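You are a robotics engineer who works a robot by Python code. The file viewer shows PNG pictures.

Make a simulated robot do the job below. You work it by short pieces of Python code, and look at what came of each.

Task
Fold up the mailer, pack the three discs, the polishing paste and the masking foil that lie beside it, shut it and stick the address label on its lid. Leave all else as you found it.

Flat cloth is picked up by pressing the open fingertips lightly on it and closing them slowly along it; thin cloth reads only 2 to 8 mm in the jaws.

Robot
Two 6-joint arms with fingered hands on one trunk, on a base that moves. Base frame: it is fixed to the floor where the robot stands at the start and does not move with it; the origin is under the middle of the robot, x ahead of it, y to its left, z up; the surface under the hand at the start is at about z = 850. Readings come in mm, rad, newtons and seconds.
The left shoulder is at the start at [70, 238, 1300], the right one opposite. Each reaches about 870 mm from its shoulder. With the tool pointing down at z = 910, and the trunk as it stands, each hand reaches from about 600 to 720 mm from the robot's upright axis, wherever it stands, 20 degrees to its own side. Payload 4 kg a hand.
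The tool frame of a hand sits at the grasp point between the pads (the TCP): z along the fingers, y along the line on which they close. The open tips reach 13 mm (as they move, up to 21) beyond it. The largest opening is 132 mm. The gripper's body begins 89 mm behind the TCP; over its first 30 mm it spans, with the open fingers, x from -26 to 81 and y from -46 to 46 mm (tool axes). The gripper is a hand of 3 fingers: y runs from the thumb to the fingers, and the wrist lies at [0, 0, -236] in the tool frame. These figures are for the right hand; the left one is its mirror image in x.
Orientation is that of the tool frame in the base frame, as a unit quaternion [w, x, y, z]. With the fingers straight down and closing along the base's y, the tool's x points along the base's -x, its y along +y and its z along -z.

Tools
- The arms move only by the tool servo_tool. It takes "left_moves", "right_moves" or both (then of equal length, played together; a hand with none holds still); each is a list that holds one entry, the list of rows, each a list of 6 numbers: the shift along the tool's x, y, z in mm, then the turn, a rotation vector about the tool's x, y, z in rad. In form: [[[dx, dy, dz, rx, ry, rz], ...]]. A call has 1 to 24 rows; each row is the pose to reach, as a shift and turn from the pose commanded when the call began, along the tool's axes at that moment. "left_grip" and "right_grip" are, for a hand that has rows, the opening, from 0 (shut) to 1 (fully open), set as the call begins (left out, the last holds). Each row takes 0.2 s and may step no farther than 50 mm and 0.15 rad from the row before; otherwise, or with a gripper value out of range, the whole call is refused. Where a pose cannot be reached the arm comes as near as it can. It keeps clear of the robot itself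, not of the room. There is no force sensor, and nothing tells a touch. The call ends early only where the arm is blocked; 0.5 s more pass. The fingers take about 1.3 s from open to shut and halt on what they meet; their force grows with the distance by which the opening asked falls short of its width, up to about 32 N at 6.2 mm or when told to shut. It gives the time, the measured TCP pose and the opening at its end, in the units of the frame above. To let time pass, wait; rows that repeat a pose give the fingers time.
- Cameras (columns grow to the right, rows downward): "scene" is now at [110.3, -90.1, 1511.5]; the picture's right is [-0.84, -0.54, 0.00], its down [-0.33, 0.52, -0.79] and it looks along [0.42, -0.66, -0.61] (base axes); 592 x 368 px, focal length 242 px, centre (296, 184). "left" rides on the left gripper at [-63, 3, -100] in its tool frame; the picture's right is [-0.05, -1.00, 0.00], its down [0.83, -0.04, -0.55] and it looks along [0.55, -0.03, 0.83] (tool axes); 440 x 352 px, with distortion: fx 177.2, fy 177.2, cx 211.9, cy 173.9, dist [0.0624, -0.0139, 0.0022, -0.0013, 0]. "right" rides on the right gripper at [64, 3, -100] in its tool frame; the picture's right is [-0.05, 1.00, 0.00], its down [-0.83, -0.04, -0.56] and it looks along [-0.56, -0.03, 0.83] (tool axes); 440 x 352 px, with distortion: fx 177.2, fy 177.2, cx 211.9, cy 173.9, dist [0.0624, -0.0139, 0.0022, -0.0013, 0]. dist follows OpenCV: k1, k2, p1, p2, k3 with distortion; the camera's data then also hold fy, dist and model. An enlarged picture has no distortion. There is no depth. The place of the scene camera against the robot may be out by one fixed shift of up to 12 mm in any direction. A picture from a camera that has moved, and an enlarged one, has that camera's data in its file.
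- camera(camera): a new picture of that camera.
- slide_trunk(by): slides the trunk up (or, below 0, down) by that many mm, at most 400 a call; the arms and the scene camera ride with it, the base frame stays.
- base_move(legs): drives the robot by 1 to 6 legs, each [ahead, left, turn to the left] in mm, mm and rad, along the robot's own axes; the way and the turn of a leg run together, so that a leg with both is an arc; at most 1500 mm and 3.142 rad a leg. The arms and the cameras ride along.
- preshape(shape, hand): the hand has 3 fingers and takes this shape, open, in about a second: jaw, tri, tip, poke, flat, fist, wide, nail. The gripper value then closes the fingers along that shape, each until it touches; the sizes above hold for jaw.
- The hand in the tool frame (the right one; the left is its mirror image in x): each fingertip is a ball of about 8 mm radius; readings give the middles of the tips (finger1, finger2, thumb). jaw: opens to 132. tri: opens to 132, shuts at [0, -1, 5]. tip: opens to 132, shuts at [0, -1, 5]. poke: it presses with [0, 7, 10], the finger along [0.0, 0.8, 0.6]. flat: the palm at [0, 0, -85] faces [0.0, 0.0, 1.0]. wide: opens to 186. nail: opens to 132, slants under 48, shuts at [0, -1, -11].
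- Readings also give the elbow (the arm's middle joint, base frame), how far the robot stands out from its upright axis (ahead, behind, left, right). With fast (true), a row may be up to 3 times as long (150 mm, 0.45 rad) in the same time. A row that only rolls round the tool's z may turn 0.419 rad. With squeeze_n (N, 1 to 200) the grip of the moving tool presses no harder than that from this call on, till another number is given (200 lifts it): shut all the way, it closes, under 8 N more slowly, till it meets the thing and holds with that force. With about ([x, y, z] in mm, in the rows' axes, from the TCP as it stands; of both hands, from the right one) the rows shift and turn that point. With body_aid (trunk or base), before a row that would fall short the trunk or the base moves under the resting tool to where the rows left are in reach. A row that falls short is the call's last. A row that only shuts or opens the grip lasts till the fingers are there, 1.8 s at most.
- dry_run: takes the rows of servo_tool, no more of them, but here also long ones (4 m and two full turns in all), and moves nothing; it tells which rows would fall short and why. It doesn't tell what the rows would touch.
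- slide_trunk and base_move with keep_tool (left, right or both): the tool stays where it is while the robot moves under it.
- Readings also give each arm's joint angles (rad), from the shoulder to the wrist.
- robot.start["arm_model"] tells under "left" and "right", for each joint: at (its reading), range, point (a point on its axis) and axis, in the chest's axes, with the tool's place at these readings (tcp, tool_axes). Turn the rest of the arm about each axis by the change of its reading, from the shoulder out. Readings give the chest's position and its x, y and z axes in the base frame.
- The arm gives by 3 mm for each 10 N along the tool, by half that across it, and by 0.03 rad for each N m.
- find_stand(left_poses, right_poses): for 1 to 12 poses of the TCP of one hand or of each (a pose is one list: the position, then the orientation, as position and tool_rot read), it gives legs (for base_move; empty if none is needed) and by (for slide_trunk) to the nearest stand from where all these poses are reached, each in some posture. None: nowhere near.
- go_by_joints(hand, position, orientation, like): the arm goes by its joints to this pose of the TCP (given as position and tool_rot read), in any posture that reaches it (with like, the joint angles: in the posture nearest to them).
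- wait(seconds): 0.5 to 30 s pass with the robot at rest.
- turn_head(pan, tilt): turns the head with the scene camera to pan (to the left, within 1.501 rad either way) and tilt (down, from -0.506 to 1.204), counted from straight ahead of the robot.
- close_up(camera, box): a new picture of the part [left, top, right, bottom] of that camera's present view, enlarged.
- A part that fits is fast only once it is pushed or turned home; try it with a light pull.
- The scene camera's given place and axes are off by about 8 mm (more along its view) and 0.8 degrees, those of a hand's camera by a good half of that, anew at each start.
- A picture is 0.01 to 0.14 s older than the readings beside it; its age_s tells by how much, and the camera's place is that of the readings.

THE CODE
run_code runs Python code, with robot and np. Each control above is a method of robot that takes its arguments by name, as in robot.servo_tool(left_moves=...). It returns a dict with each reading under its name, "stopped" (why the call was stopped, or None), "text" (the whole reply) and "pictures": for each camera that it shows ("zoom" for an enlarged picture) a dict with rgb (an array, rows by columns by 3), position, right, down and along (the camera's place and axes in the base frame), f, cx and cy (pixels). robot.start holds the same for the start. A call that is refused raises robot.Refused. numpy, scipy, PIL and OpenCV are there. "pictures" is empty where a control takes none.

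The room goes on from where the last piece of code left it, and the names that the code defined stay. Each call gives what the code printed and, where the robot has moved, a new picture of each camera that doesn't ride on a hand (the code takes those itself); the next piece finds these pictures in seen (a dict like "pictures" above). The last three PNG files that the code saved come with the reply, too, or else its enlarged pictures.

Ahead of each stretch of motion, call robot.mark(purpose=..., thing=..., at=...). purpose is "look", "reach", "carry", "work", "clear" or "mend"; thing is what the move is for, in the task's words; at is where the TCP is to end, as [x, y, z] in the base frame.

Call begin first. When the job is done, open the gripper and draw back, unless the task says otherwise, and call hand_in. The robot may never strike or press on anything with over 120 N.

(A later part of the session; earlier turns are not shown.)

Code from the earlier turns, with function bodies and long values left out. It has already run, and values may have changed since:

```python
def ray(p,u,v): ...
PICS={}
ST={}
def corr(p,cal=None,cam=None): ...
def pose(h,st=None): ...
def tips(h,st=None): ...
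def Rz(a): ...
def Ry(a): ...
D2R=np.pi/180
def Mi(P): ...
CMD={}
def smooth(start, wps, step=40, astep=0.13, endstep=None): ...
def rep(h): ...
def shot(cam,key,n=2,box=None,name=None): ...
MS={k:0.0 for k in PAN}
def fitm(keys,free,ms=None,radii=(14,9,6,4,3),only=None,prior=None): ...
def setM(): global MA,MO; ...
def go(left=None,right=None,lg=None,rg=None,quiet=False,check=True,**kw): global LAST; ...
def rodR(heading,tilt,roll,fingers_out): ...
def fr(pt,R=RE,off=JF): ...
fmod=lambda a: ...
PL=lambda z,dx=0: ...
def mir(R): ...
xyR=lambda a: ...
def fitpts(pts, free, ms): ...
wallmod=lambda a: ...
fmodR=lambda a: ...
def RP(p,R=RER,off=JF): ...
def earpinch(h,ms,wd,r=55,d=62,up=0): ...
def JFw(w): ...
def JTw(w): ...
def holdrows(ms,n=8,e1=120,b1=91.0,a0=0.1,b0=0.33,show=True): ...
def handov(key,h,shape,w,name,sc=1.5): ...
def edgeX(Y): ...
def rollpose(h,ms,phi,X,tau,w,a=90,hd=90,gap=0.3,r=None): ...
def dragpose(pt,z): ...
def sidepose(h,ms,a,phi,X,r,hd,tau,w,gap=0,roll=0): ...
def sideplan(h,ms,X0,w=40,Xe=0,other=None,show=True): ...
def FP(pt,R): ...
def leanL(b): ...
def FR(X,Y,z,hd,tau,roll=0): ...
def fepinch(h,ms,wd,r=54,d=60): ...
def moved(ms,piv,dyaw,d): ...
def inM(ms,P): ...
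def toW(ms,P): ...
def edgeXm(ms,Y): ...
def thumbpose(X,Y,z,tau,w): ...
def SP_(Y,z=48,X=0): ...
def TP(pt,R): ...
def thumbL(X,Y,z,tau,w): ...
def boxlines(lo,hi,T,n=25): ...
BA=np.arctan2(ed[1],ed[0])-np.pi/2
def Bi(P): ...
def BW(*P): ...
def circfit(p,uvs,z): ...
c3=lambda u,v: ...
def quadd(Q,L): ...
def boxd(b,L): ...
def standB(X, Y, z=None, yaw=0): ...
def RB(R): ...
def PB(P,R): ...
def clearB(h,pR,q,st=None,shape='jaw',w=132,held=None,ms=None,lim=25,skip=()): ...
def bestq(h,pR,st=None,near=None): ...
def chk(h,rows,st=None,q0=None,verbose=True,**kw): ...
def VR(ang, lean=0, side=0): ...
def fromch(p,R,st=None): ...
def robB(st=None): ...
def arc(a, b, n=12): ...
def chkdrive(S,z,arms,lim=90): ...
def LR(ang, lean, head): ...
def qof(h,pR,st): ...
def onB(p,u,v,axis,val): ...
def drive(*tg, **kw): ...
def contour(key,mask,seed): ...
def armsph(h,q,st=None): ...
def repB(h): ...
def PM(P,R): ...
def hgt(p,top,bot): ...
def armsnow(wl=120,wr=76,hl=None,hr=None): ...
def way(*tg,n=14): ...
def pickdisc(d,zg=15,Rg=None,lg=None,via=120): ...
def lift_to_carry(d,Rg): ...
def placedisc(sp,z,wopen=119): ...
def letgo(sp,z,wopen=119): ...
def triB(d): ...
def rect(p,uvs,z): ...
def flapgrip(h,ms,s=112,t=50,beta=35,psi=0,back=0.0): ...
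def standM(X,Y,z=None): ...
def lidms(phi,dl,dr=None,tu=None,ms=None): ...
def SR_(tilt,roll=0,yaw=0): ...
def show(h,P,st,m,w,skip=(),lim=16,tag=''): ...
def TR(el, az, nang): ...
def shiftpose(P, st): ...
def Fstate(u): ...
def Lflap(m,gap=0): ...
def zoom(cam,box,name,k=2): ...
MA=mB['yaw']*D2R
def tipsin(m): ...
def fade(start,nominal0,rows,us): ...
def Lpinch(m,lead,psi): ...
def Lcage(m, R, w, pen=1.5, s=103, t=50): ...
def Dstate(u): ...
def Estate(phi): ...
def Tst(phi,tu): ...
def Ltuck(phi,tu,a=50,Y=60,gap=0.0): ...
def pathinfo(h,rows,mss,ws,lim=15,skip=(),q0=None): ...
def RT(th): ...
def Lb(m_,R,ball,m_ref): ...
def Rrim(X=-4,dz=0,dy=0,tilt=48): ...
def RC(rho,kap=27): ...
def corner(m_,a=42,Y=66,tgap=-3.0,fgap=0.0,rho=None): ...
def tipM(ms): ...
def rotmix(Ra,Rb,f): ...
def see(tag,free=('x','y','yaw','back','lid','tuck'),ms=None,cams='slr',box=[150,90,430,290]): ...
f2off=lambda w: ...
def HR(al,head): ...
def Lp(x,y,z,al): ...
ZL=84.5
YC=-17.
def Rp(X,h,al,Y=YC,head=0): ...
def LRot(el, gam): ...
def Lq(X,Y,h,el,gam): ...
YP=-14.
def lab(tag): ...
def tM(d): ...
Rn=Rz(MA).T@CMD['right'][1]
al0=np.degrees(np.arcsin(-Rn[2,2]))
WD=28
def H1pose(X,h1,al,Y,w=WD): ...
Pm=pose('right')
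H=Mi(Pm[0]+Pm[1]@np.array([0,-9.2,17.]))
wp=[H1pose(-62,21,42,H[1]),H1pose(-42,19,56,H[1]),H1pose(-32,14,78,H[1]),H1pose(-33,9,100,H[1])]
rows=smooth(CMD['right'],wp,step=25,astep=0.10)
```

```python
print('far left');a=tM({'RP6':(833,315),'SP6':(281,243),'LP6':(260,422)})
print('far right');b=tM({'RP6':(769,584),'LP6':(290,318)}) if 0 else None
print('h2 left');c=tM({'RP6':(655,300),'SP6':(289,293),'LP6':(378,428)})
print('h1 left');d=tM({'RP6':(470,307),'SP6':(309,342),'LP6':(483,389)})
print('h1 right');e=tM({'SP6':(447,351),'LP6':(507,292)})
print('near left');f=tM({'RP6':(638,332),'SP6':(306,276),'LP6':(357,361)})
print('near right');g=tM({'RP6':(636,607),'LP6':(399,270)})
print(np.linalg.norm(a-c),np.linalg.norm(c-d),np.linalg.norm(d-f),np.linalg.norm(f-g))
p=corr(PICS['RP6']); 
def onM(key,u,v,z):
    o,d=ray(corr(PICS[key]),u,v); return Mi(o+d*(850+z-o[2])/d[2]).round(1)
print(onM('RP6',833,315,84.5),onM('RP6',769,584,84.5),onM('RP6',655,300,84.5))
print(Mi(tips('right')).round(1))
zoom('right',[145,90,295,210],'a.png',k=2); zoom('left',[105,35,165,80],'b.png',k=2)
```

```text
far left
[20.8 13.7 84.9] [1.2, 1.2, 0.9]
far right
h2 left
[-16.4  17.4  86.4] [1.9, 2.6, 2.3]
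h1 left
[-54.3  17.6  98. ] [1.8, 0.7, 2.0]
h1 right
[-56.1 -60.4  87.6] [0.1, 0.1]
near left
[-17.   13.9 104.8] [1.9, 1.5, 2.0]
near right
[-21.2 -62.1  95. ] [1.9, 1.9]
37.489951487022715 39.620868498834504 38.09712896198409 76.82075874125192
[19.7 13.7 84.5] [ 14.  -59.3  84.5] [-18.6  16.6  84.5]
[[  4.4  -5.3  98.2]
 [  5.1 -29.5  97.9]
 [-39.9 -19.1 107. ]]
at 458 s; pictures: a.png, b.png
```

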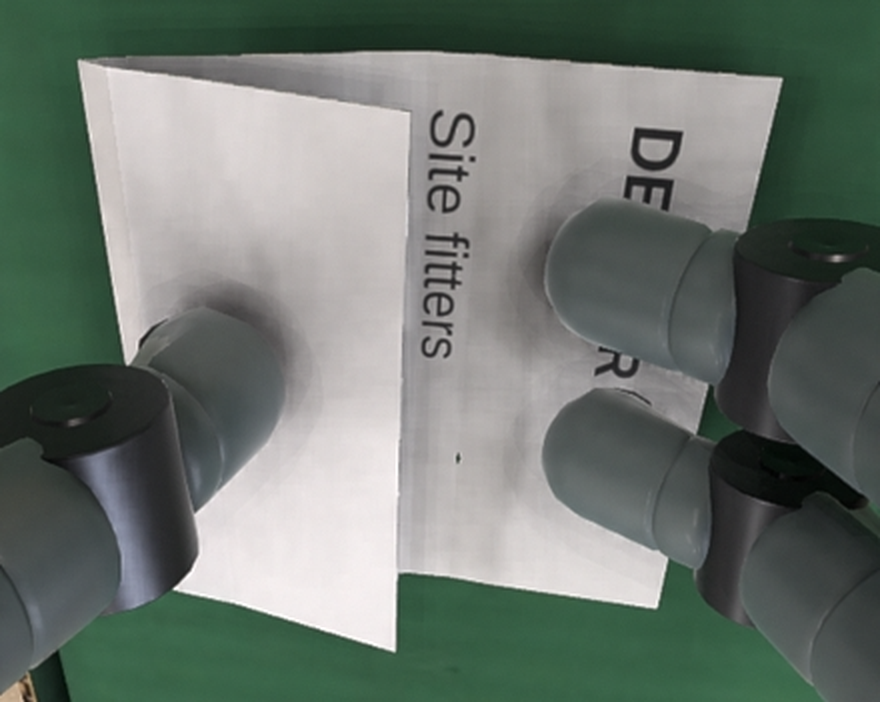

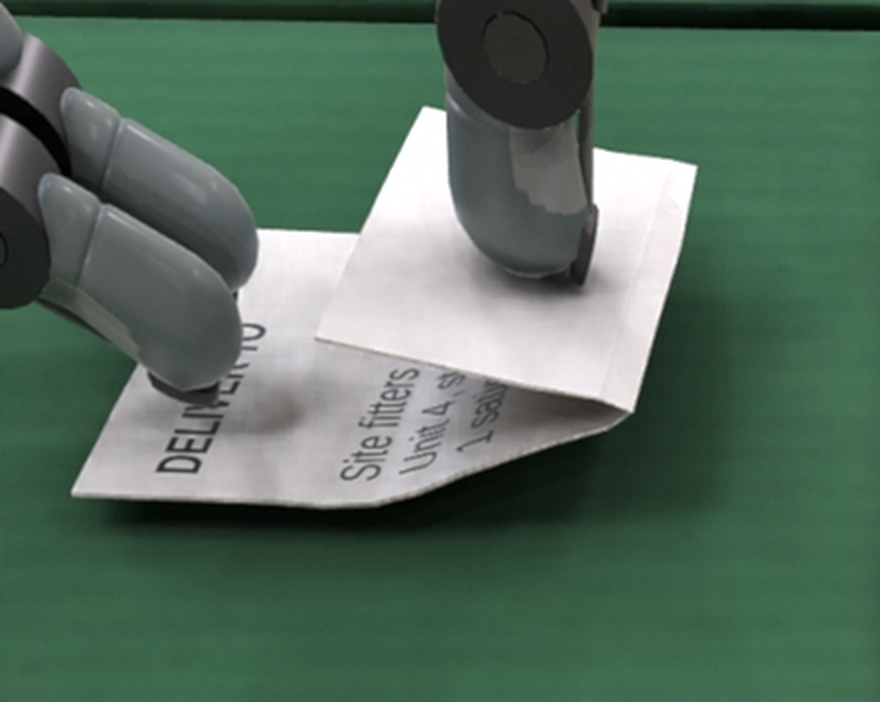

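```python
def THp(X,z,al,Y=-20.3,w=WD,R0_=None):
    R=Ry((al-al0)*D2R)@Rn if R0_ is None else R0_
    return PM(np.array([X,Y,z])-R@np.array([0,-w/2-8.5,4.]),R)
rows=[THp(-43,112,99),THp(-49,116,96),THp(-56,118,93),THp(-64,118,90)]
chk('right',rows,w=WD,lim=20)
go(right=rows)
lab('P7')
```

```text
right rows 4 err 0.0 min margin 0.14 at 2 [ 0.62  0.14  0.    1.19  0.15 -1.87 -0.12] max step 0.16 end [ 0.55  0.15  0.    1.31  0.18 -1.87 -0.11]
    [(11.4, 'f2tip', 'lid', 0)]
right t 459.6 M pos [-40.1 -18.3 122.2] err [1.4 1.4 0.2] rot err [0.002, -0.003, -0.003] w 31.1 tips [[-19.1, -5.6, 117.0], [-18.4, -29.8, 116.9], [-64.3, -19.5, 117.9]]
at 460 s; pictures: scene, a.png, b.png, c.png
```

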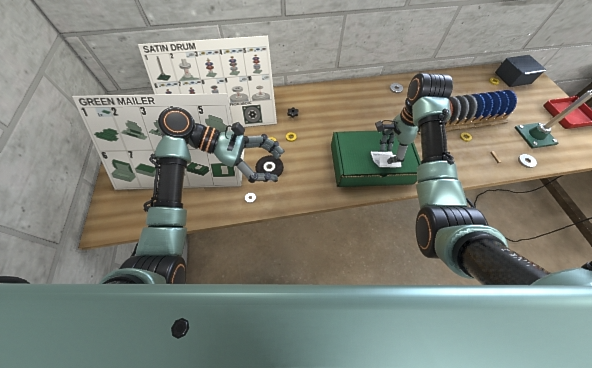

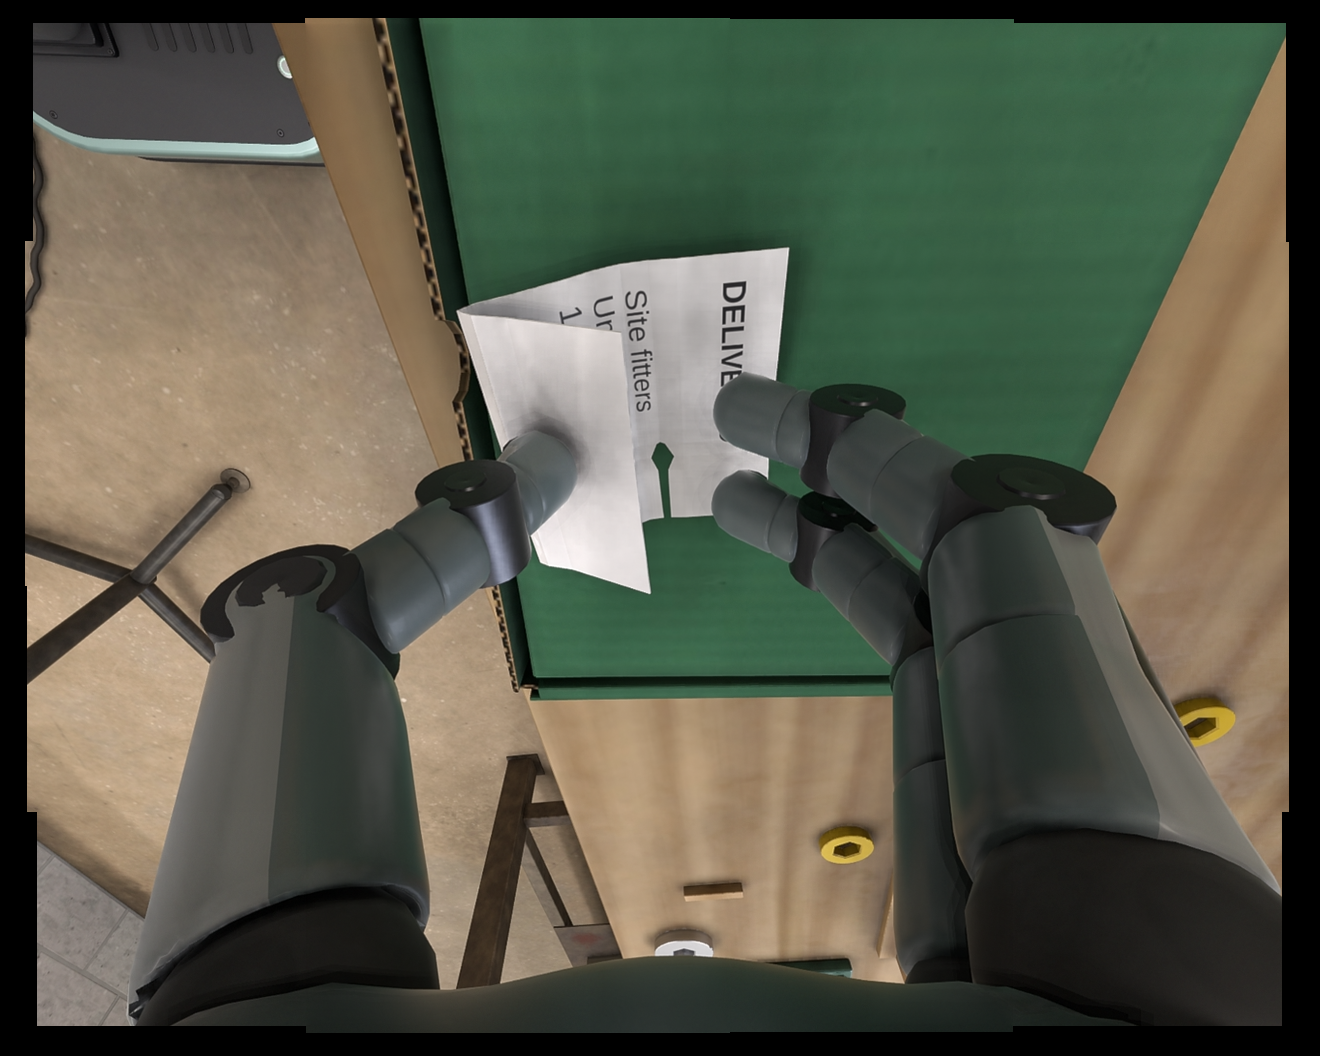

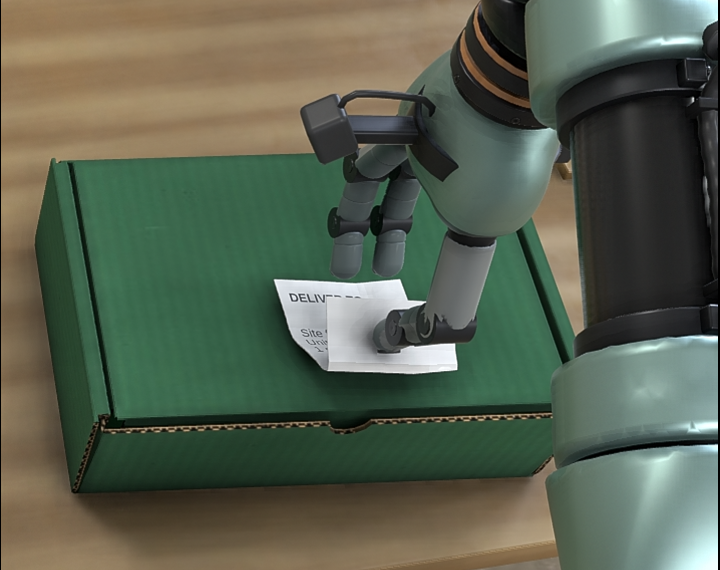

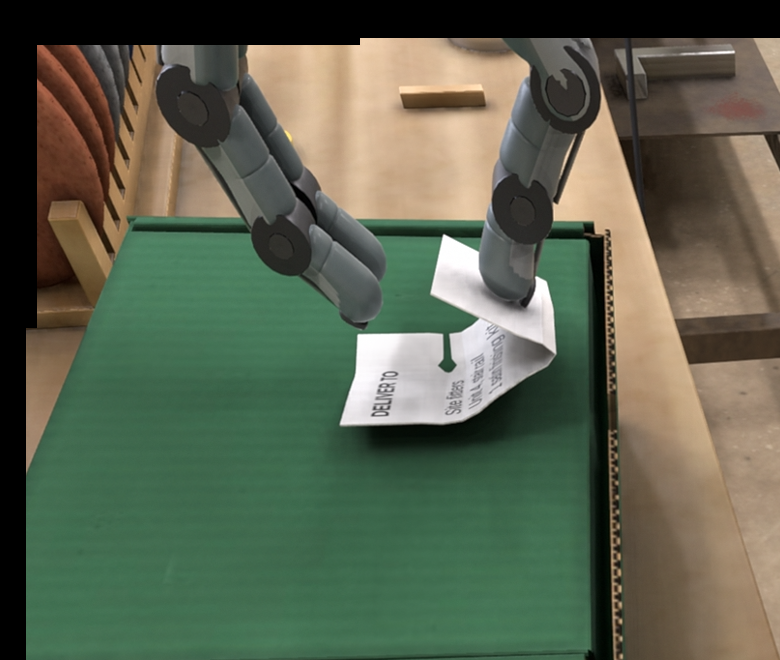

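```python
a=tM({'RP7':(789,248),'SP7':(274,279),'LP7':(340,426)}); b=tM({'SP7':(401,279),'LP7':(358,334)})
tM({'RP7':(457,312),'SP7':(327,371),'LP7':(555,355)}); tM({'RP7':(621,333),'SP7':(327,300),'LP7':(431,293)}); tM({'RP7':(620,265),'LP7':(465,421)})
print(onM('SP7',274,279,84.5),onM('SP7',401,279,84.5))
rb=robB(); hd=(MA-BA)
Sn=(rb[0]+62*np.cos(hd),rb[1]+62*np.sin(hd),rb[2]); stN=standB(Sn[0],Sn[1],1400,Sn[2]); print(rb,Sn)
for P in [THp(-2,118,90),THp(0,107,100),THp(0,104,105),THp(-40,112,80),THp(-75,112,70),Rp(30,8,87,YC+16),Rp(-30,8,87,YC+16)]:
    g,q=qof('right',P,stN); print(round(g,2),q.round(2))
chkdrive(way(Sn),1400,armsnow(60,30),lim=90)
```

```text
[-7.9 25.3 90. ] [1.6, 1.6, 1.1]
[ -0.8 -52.7  77.2] [0.4, 0.4]
[-79.2  16.7 107.4] [1.6, 1.2, 1.8]
[-45.4  14.5 123.4] [1.5, 1.4, 1.6]
[-46.7  23.4  89.3] [0.7, 0.7]
[-2.5 21.4 84.5] [ -5.6 -49.   84.5]
[-409.    388.11   -9.75] (np.float64(-347.4447348799877), np.float64(380.6880129498509), np.float64(-9.746807692089066))
0.14 [ 0.55  0.15  0.    1.3   0.18 -1.86 -0.11]
0.13 [ 0.71  0.12  0.    0.99  0.12 -1.88 -0.14]
0.15 [ 0.8   0.11  0.    0.79  0.09 -1.86 -0.15]
0.22 [ 0.29  0.22  0.    1.67  0.27 -1.79 -0.05]
0.39 [ 0.05  0.31  0.    1.94  0.36 -1.62  0.04]
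0.22 [ 0.51  0.08  0.    1.29  0.08 -1.75 -0.07]
0.16 [ 0.32  0.11  0.    1.58  0.12 -1.85 -0.05]
left [(69.9, 'palm', 'plac1', 13)]
right [(26.4, 'f2tip', 'lid', 10), (35.4, 'thtip', 'front', 0), (35.7, 'thtip', 'tuck', 0), (45.6, 'f2tip', 'back', 13)]
at 460 s; pictures: none, as the robot has not moved
```

```python
Sn=(rb[0]+60*np.cos(hd),rb[1]+60*np.sin(hd),rb[2])
robot.mark(purpose='mend',thing='address label',at=[float(x) for x in THp(-4,118,90)[0]])
drive(Sn); rep('right')
def lab(tag):
    shot('right','R'+tag,3,name='a.png'); shot('scene','S'+tag,6,box=[330,120,450,215],name='b.png'); shot('left','L'+tag,6,box=[95,0,225,110],name='c.png')
lab('P8')
```

```text
legs [[59.9245, 3.0099, 0.0]] t 462.8 stand [-349.8  381.9   -9.8] chest z 1400.7 []
right t 463.3 M pos [ 19.5 -15.8 120.9] err [0. 0. 0.] rot err [0.0, 0.0, 0.0] w 30.1 tips [[40.6, -3.1, 115.7], [41.3, -27.3, 115.5], [-5.5, -16.3, 116.8]]
at 463 s; pictures: scene, a.png, b.png, c.png
```

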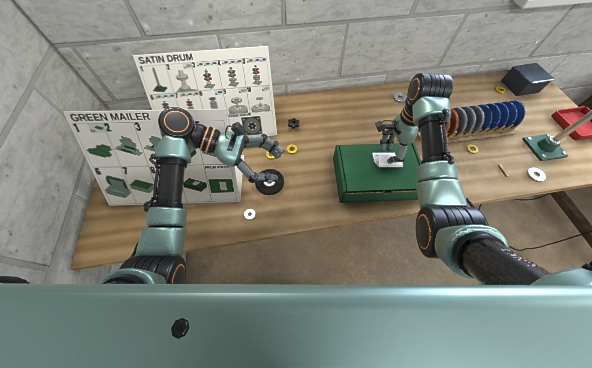

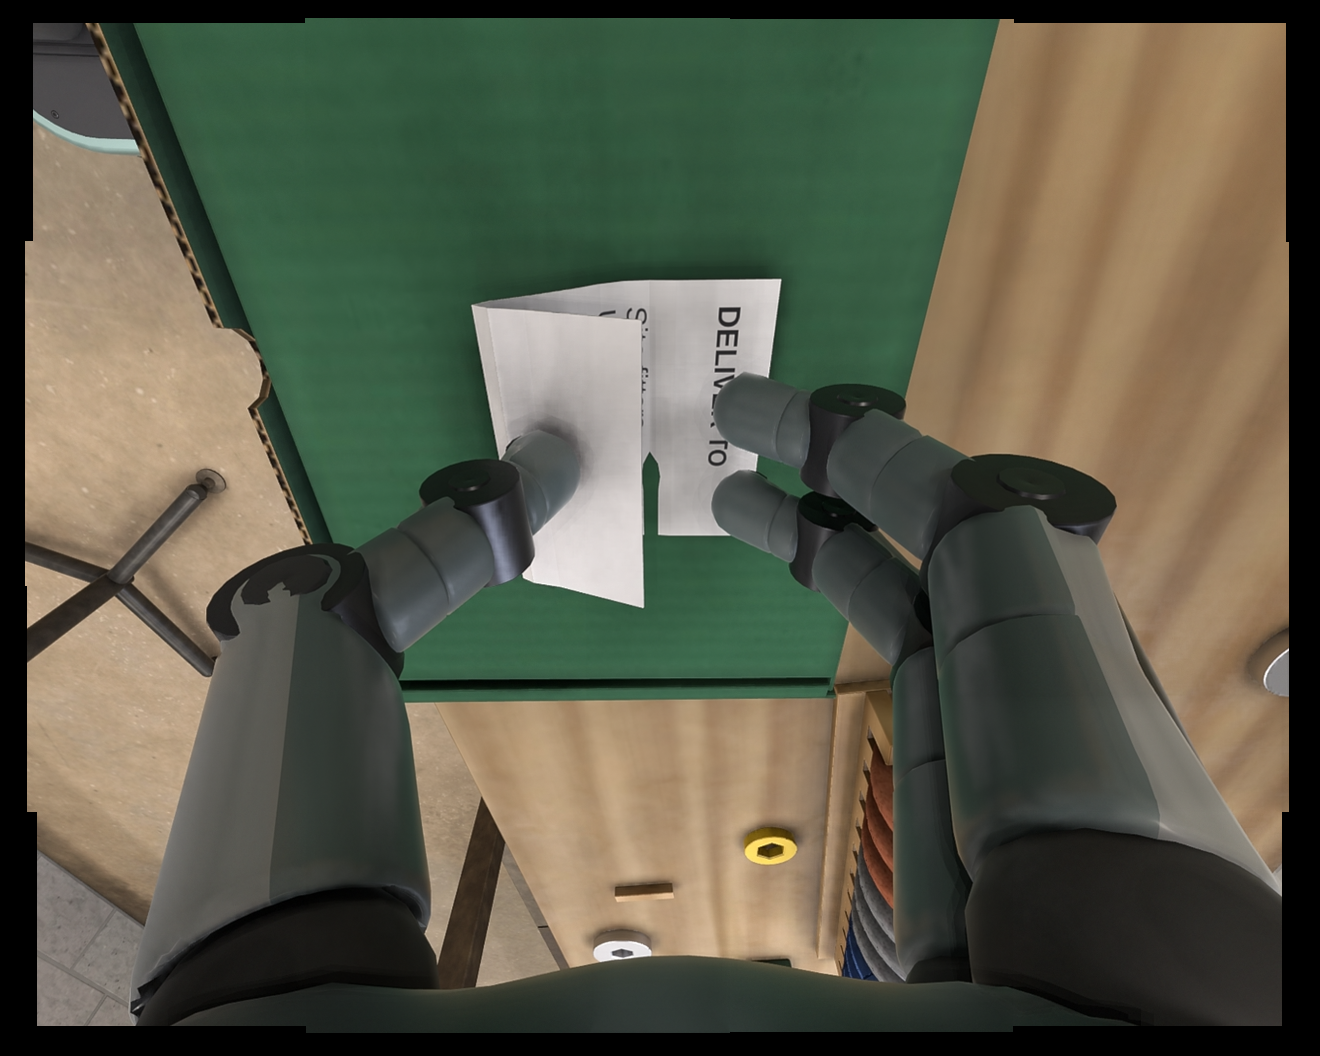

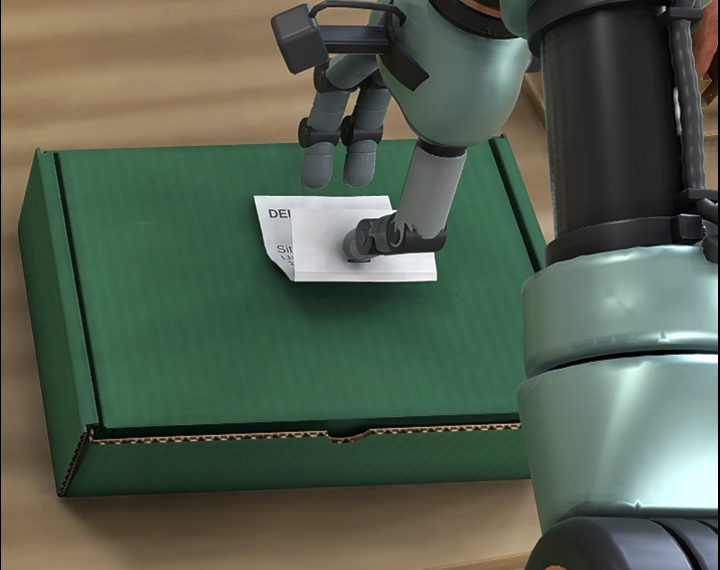

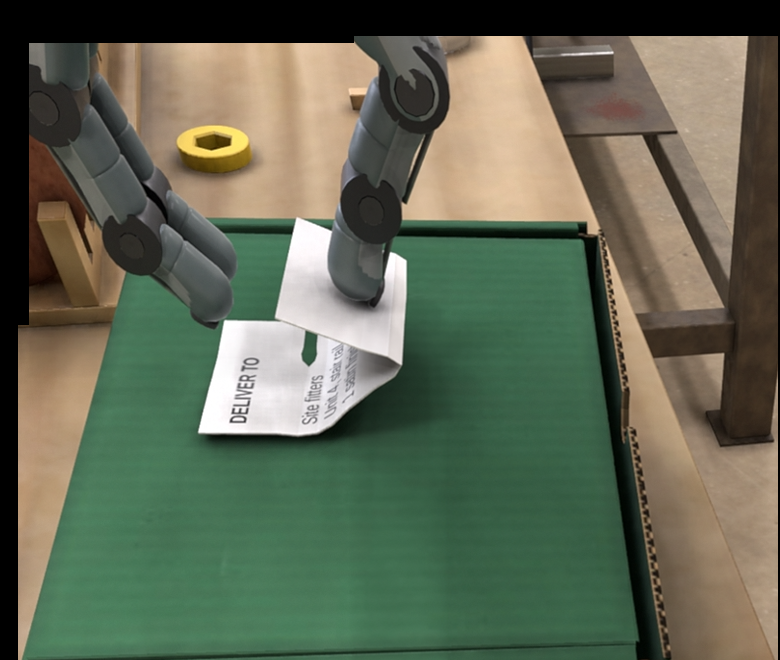

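```python
shot('scene','SP8b',4,box=[325,120,450,215])
m=fitm(['SP8b','RP8','LP8'],['x','y','yaw','lid'],ms=MS); print(m['back']+m['lid']-90)
MS.update({k:m[k] for k in ('x','y','yaw','lid')}); setM()
tM({'RP8':(781,279),'SP8':(253,195),'LP8':(198,434)}); print(onM('SP8',253,195,85),onM('SP8',388,195,85)); print(Mi(tips('right')).round(1))
Rc=Rz(MA).T@CMD['right'][1]; alc=np.degrees(np.arctan2(-Rc[2,2],Rc[0,2])); print(alc,Rc.round(3))
FM=np.array([0,23.2,5.])
def FP(X,Y,z,al,head=1.5,fm=None):
    # middle of the two finger balls at (X,Y,z), hand level across
    R=HR(al,head); return PM(np.array([X,Y,z])-R@(FM if fm is None else fm),R)
Yf=Mi(tips('right'))[:2,1].mean(); print(Yf)
rows=[FP(41.5,Yf,109,95,2.5),FP(42,Yf,102,100,2),FP(42,Yf,96,103.5),FP(42,Yf,92,105),FP(42,Yf,89.5,105)]
chk('right',rows,w=29,lim=10)
```

```text
fit {'x': 416.5, 'y': 153.5, 'yaw': 5.0, 'lid': 89.2} med 0.52
90.85330545146141
[51.5 18.  82.7] [1.5, 0.9, 1.0]
[50.7 18.3 85. ] [ 47.5 -56.3  85. ]
[[ 39.4  -3.1 115.7]
 [ 40.1 -27.3 115.5]
 [ -6.6 -16.4 116.8]]
90.00999867204334 [[-0.03  1.   -0.  ]
 [ 1.    0.03  0.04]
 [ 0.04  0.   -1.  ]]
-15.227549850985485
right rows 5 err 0.0 min margin 0.12 at 1 [ 0.7   0.09  0.    1.01  0.05 -1.89 -0.14] max step 0.16 end [ 0.81  0.08  0.    0.78  0.02 -1.85 -0.14]
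    [(-2.3, 'f2tip', 'lid', 4)]
at 463 s; pictures: 4057_zoom.png, 4058_zoom.png
```

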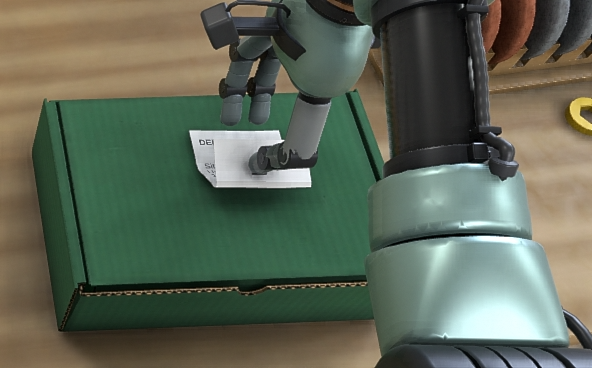

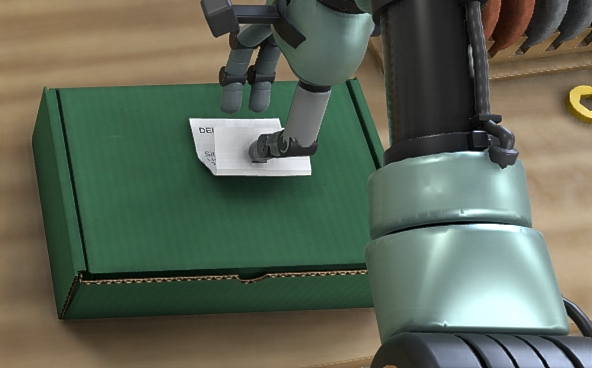

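```python
rows=[FP(41.5,Yf,109,95,2.5),FP(43,Yf,102,100,3.2),FP(43.5,Yf,96,103.5,3.8),FP(43.5,Yf,91.5,104.5,4),FP(43.5,Yf,88.5,104.5,4),FP(43.5,Yf,88.5,104.5,4)]
robot.mark(purpose='work',thing='address label',at=[float(x) for x in rows[-1][0]])
go(right=rows)
lab('P9')
```

```text
right t 465.0 M pos [ 23.  -17.3  99.5] err [ 0.6 -0.6  0.4] rot err [0.003, -0.003, -0.002] w 29.9 tips [[41.2, -4.4, 89.5], [43.3, -28.2, 89.4], [-2.2, -18.9, 101.7]]
at 465 s; pictures: scene, a.png, b.png, c.png
```

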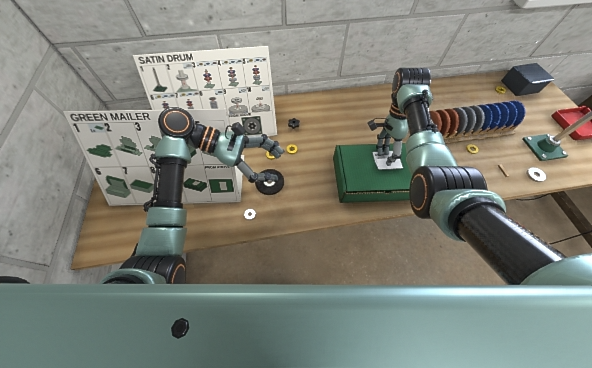

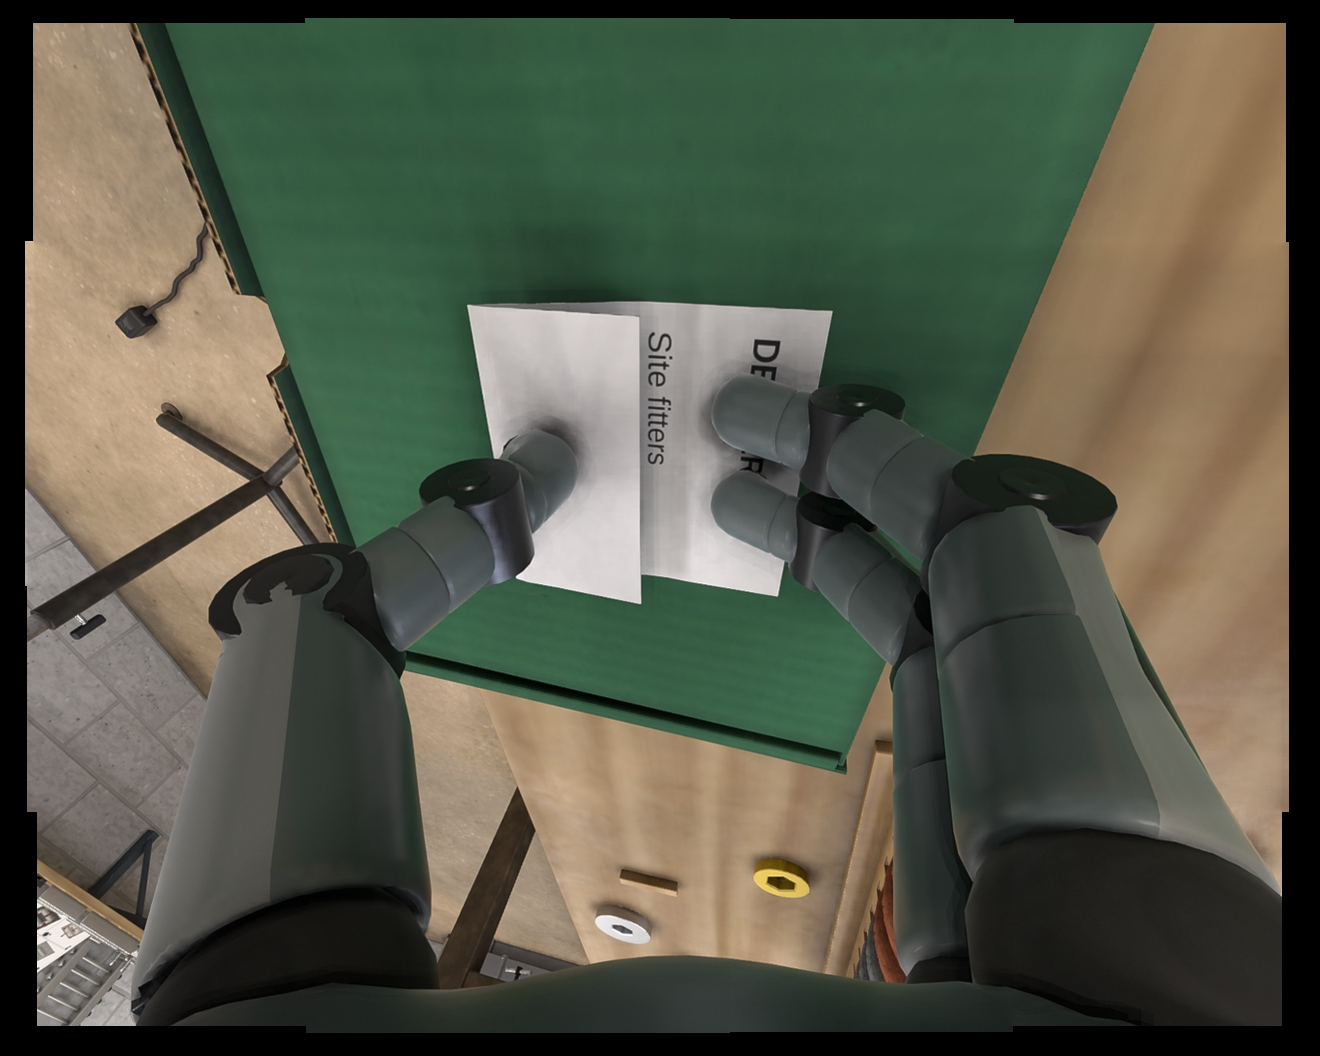

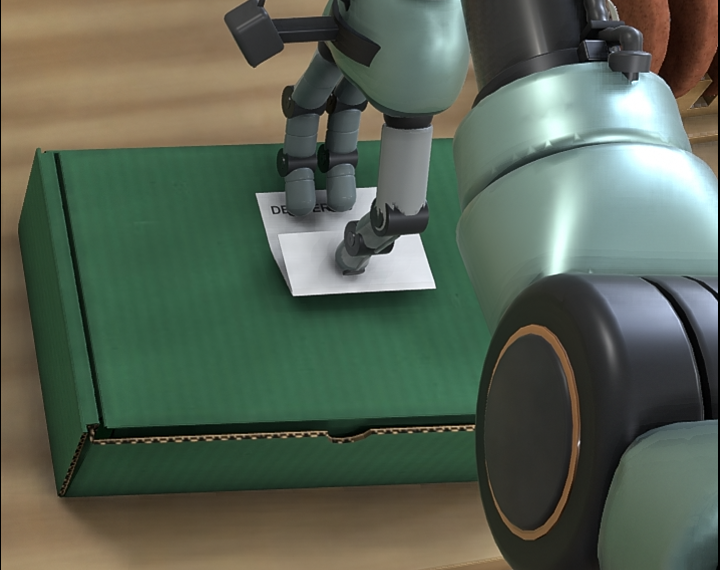

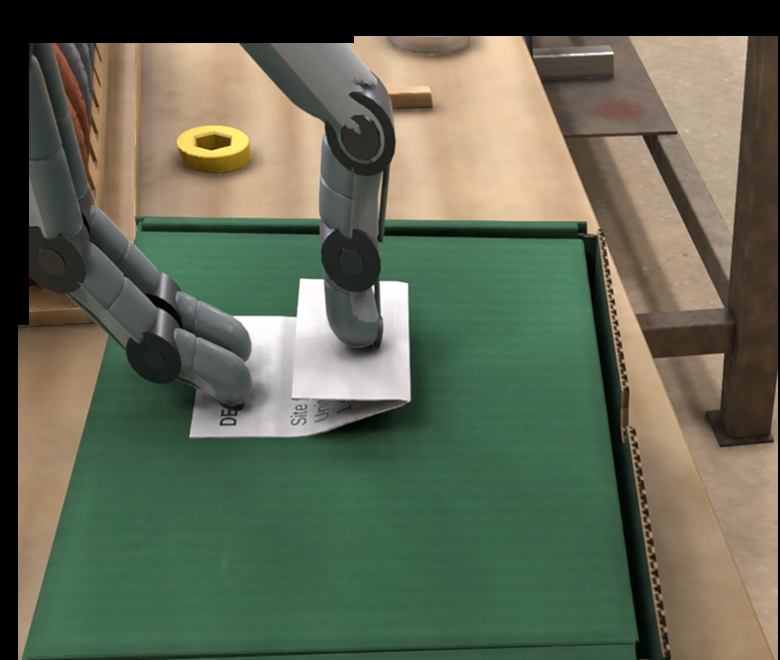

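```python
rows=[FP(43.5,Yf,86.5,105.5,4),FP(43.5,Yf,85,106,4),FP(43.5,Yf,85,106,4)]
go(right=rows)
shot('left','LP10',6,box=[95,0,225,110],name='c.png')
```

```text
right t 466.1 M pos [ 23.5 -18.2  96.5] err [ 0.9 -1.5  0.3] rot err [-0.002, 0.001, 0.001] w 23.9 tips [[36.1, -6.3, 89.0], [38.8, -29.3, 88.2], [3.5, -19.2, 99.0]]
at 466 s; pictures: scene, c.png
```

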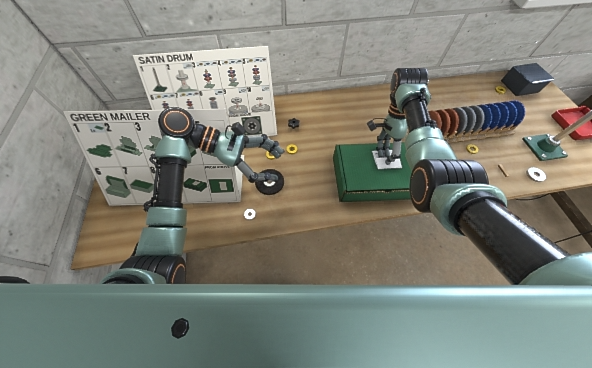

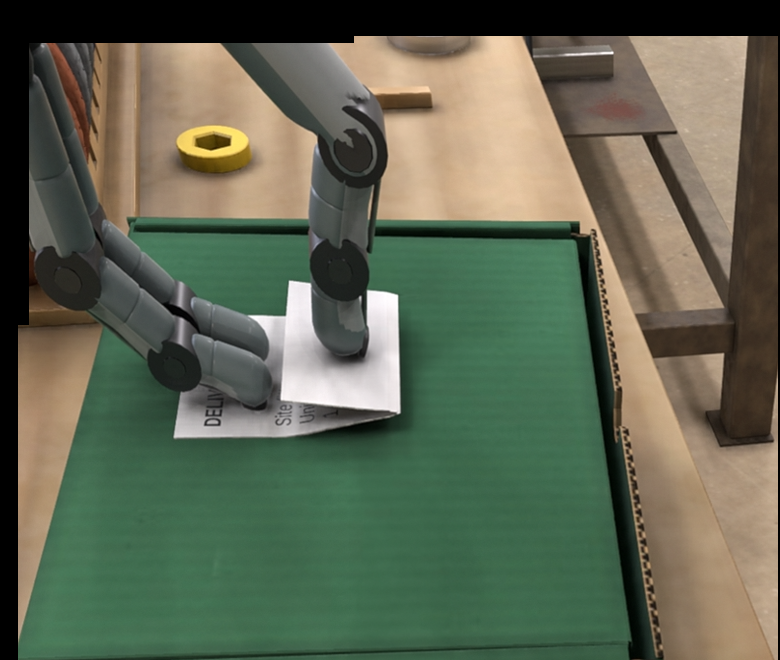

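```python
go(right=[CMD['right']]*2,squeeze_n=30)
P=pose('right'); print(((np.array(tips('right'))-P[0])@P[1]).round(1))
lab('P11')
```

```text
right t 467.0 M pos [ 23.4 -19.1  98. ] err [ 0.8 -2.4  1.8] rot err [-0.003, -0.003, 0.002] w 23.5 tips [[37.4, -5.7, 88.5], [39.2, -30.1, 89.0], [2.2, -20.7, 100.2]]
[[ 12.4  16.9   5. ]
 [-12.1  16.9   4.6]
 [ -0.1 -21.1   3.7]]
at 467 s; pictures: scene, a.png, b.png, c.png
```

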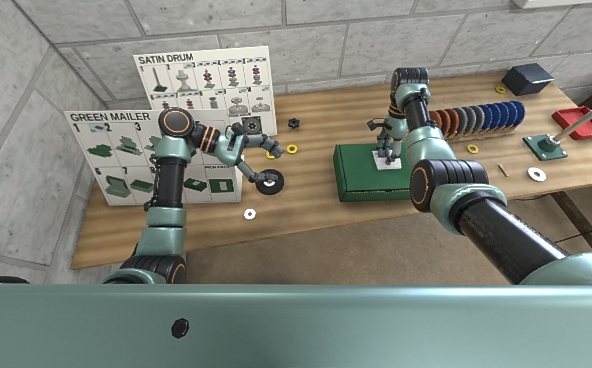

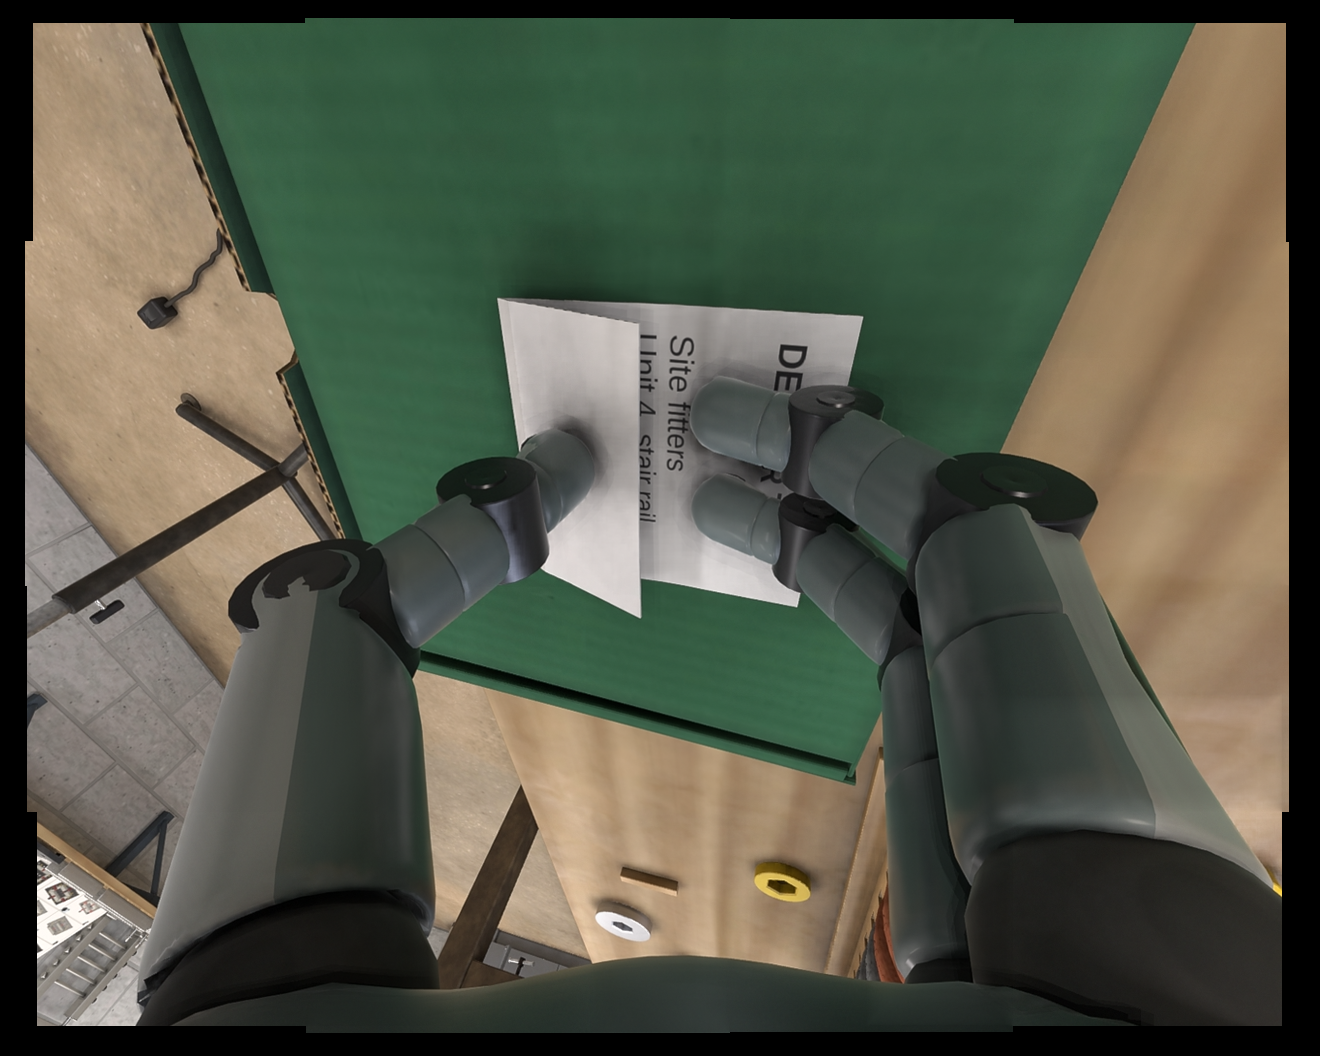

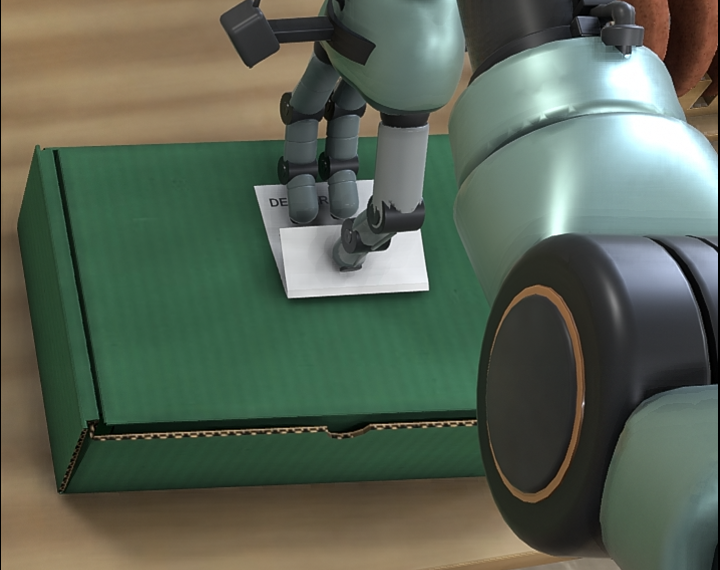

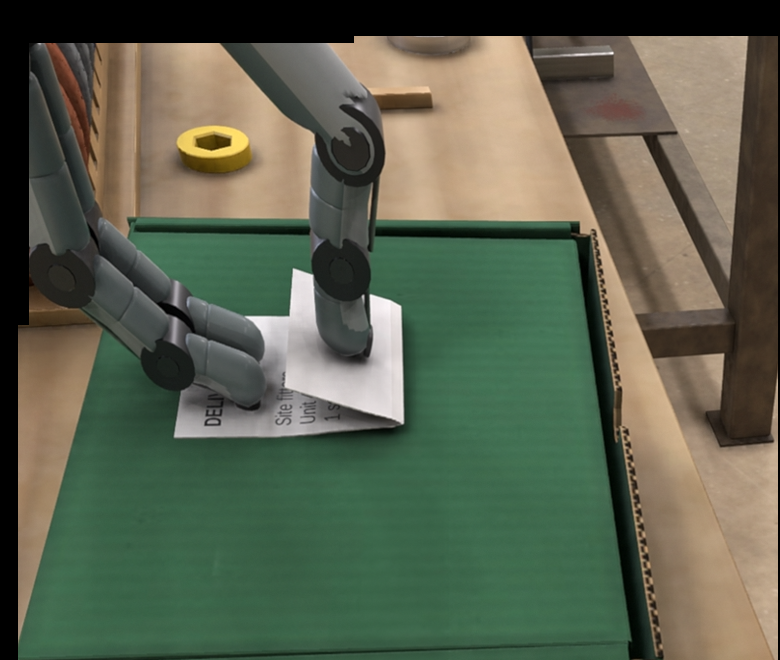

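```python
def TP(X,z,al,Y=-19.5,head=3.5,w=WD):
    R=HR(al,head); return PM(np.array([X,Y,z])-R@np.array([0,-w/2-8.5,4.]),R)
rows=[TP(0,103,100),TP(-4,106,92),TP(-10,108.5,84),TP(-17,109.5,76),TP(-24,108.5,68),TP(-31,106,60),TP(-37,103.5,53),TP(-44,102,48)]
chk('right',rows,w=WD,lim=12)
robot.mark(purpose='mend',thing='address label',at=[float(x) for x in rows[-1][0]])
go(right=rows)
lab('P12')
```

```text
right rows 8 err 0.0 min margin 0.15 at 0 [ 0.72  0.09  0.    0.96  0.04 -1.85 -0.17] max step 0.27 end [-0.14  0.33  0.    1.98  0.32 -1.08  0.03]
    [(2.4, 'f2tip', 'lid', 0)]
right t 468.9 M pos [-29.7 -19.9 120.4] err [ 0.3 -1.2  0.4] rot err [0.004, -0.004, 0.0] w 26.2 tips [[-9.3, -6.5, 130.8], [-9.1, -31.3, 131.6], [-44.7, -21.1, 102.1]]
at 469 s; pictures: scene, a.png, b.png, c.png
```

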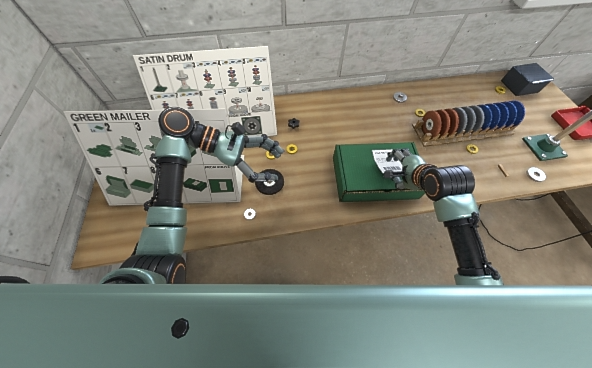

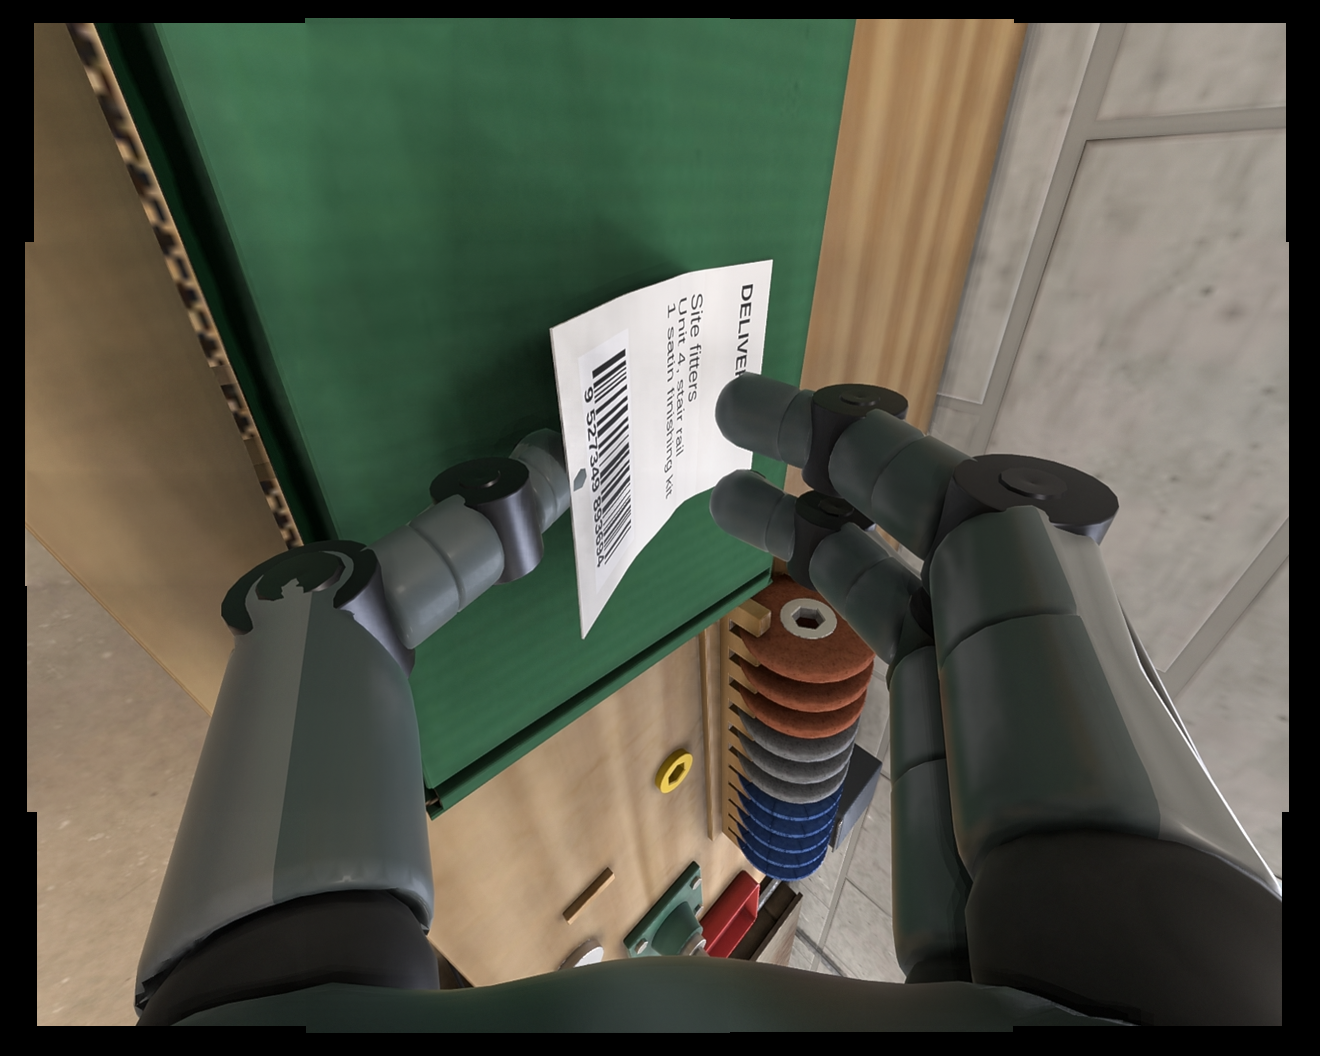

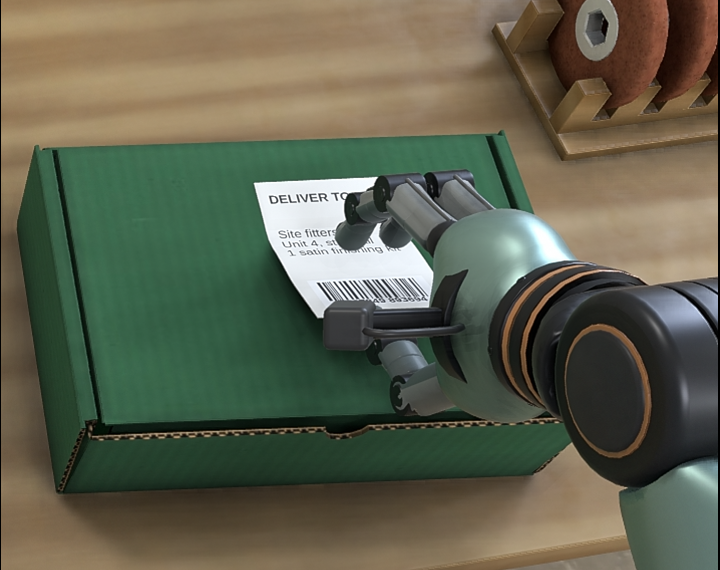

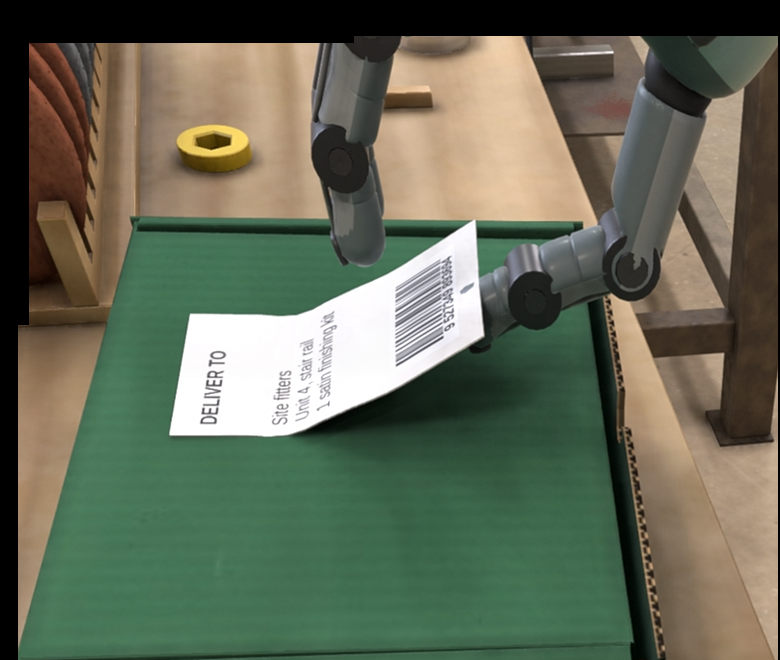

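```python
rows=[TP(-51,100,48),TP(-58,98.5,49),TP(-66,98,50)]
chk('right',rows,w=WD,lim=12)
robot.mark(purpose='clear',thing='address label',at=[float(x) for x in rows[-1][0]])
go(right=rows)
lab('P13')
```

```text
right rows 3 err 0.0 min margin 0.48 at 0 [-0.16  0.34  0.    1.99  0.32 -1.07  0.04] max step 0.02 end [-0.19  0.36  0.    2.02  0.33 -1.11  0.05]
    [(6.9, 'thtip', 'lid', 2)]
right t 469.9 M pos [-51.4 -20.3 116.4] err [-0.  -1.7  0.9] rot err [0.002, -0.004, 0.0] w 28.3 tips [[-30.7, -6.9, 126.0], [-30.5, -31.6, 126.9], [-67.1, -21.6, 98.6]]
at 470 s; pictures: scene, a.png, b.png, c.png
```

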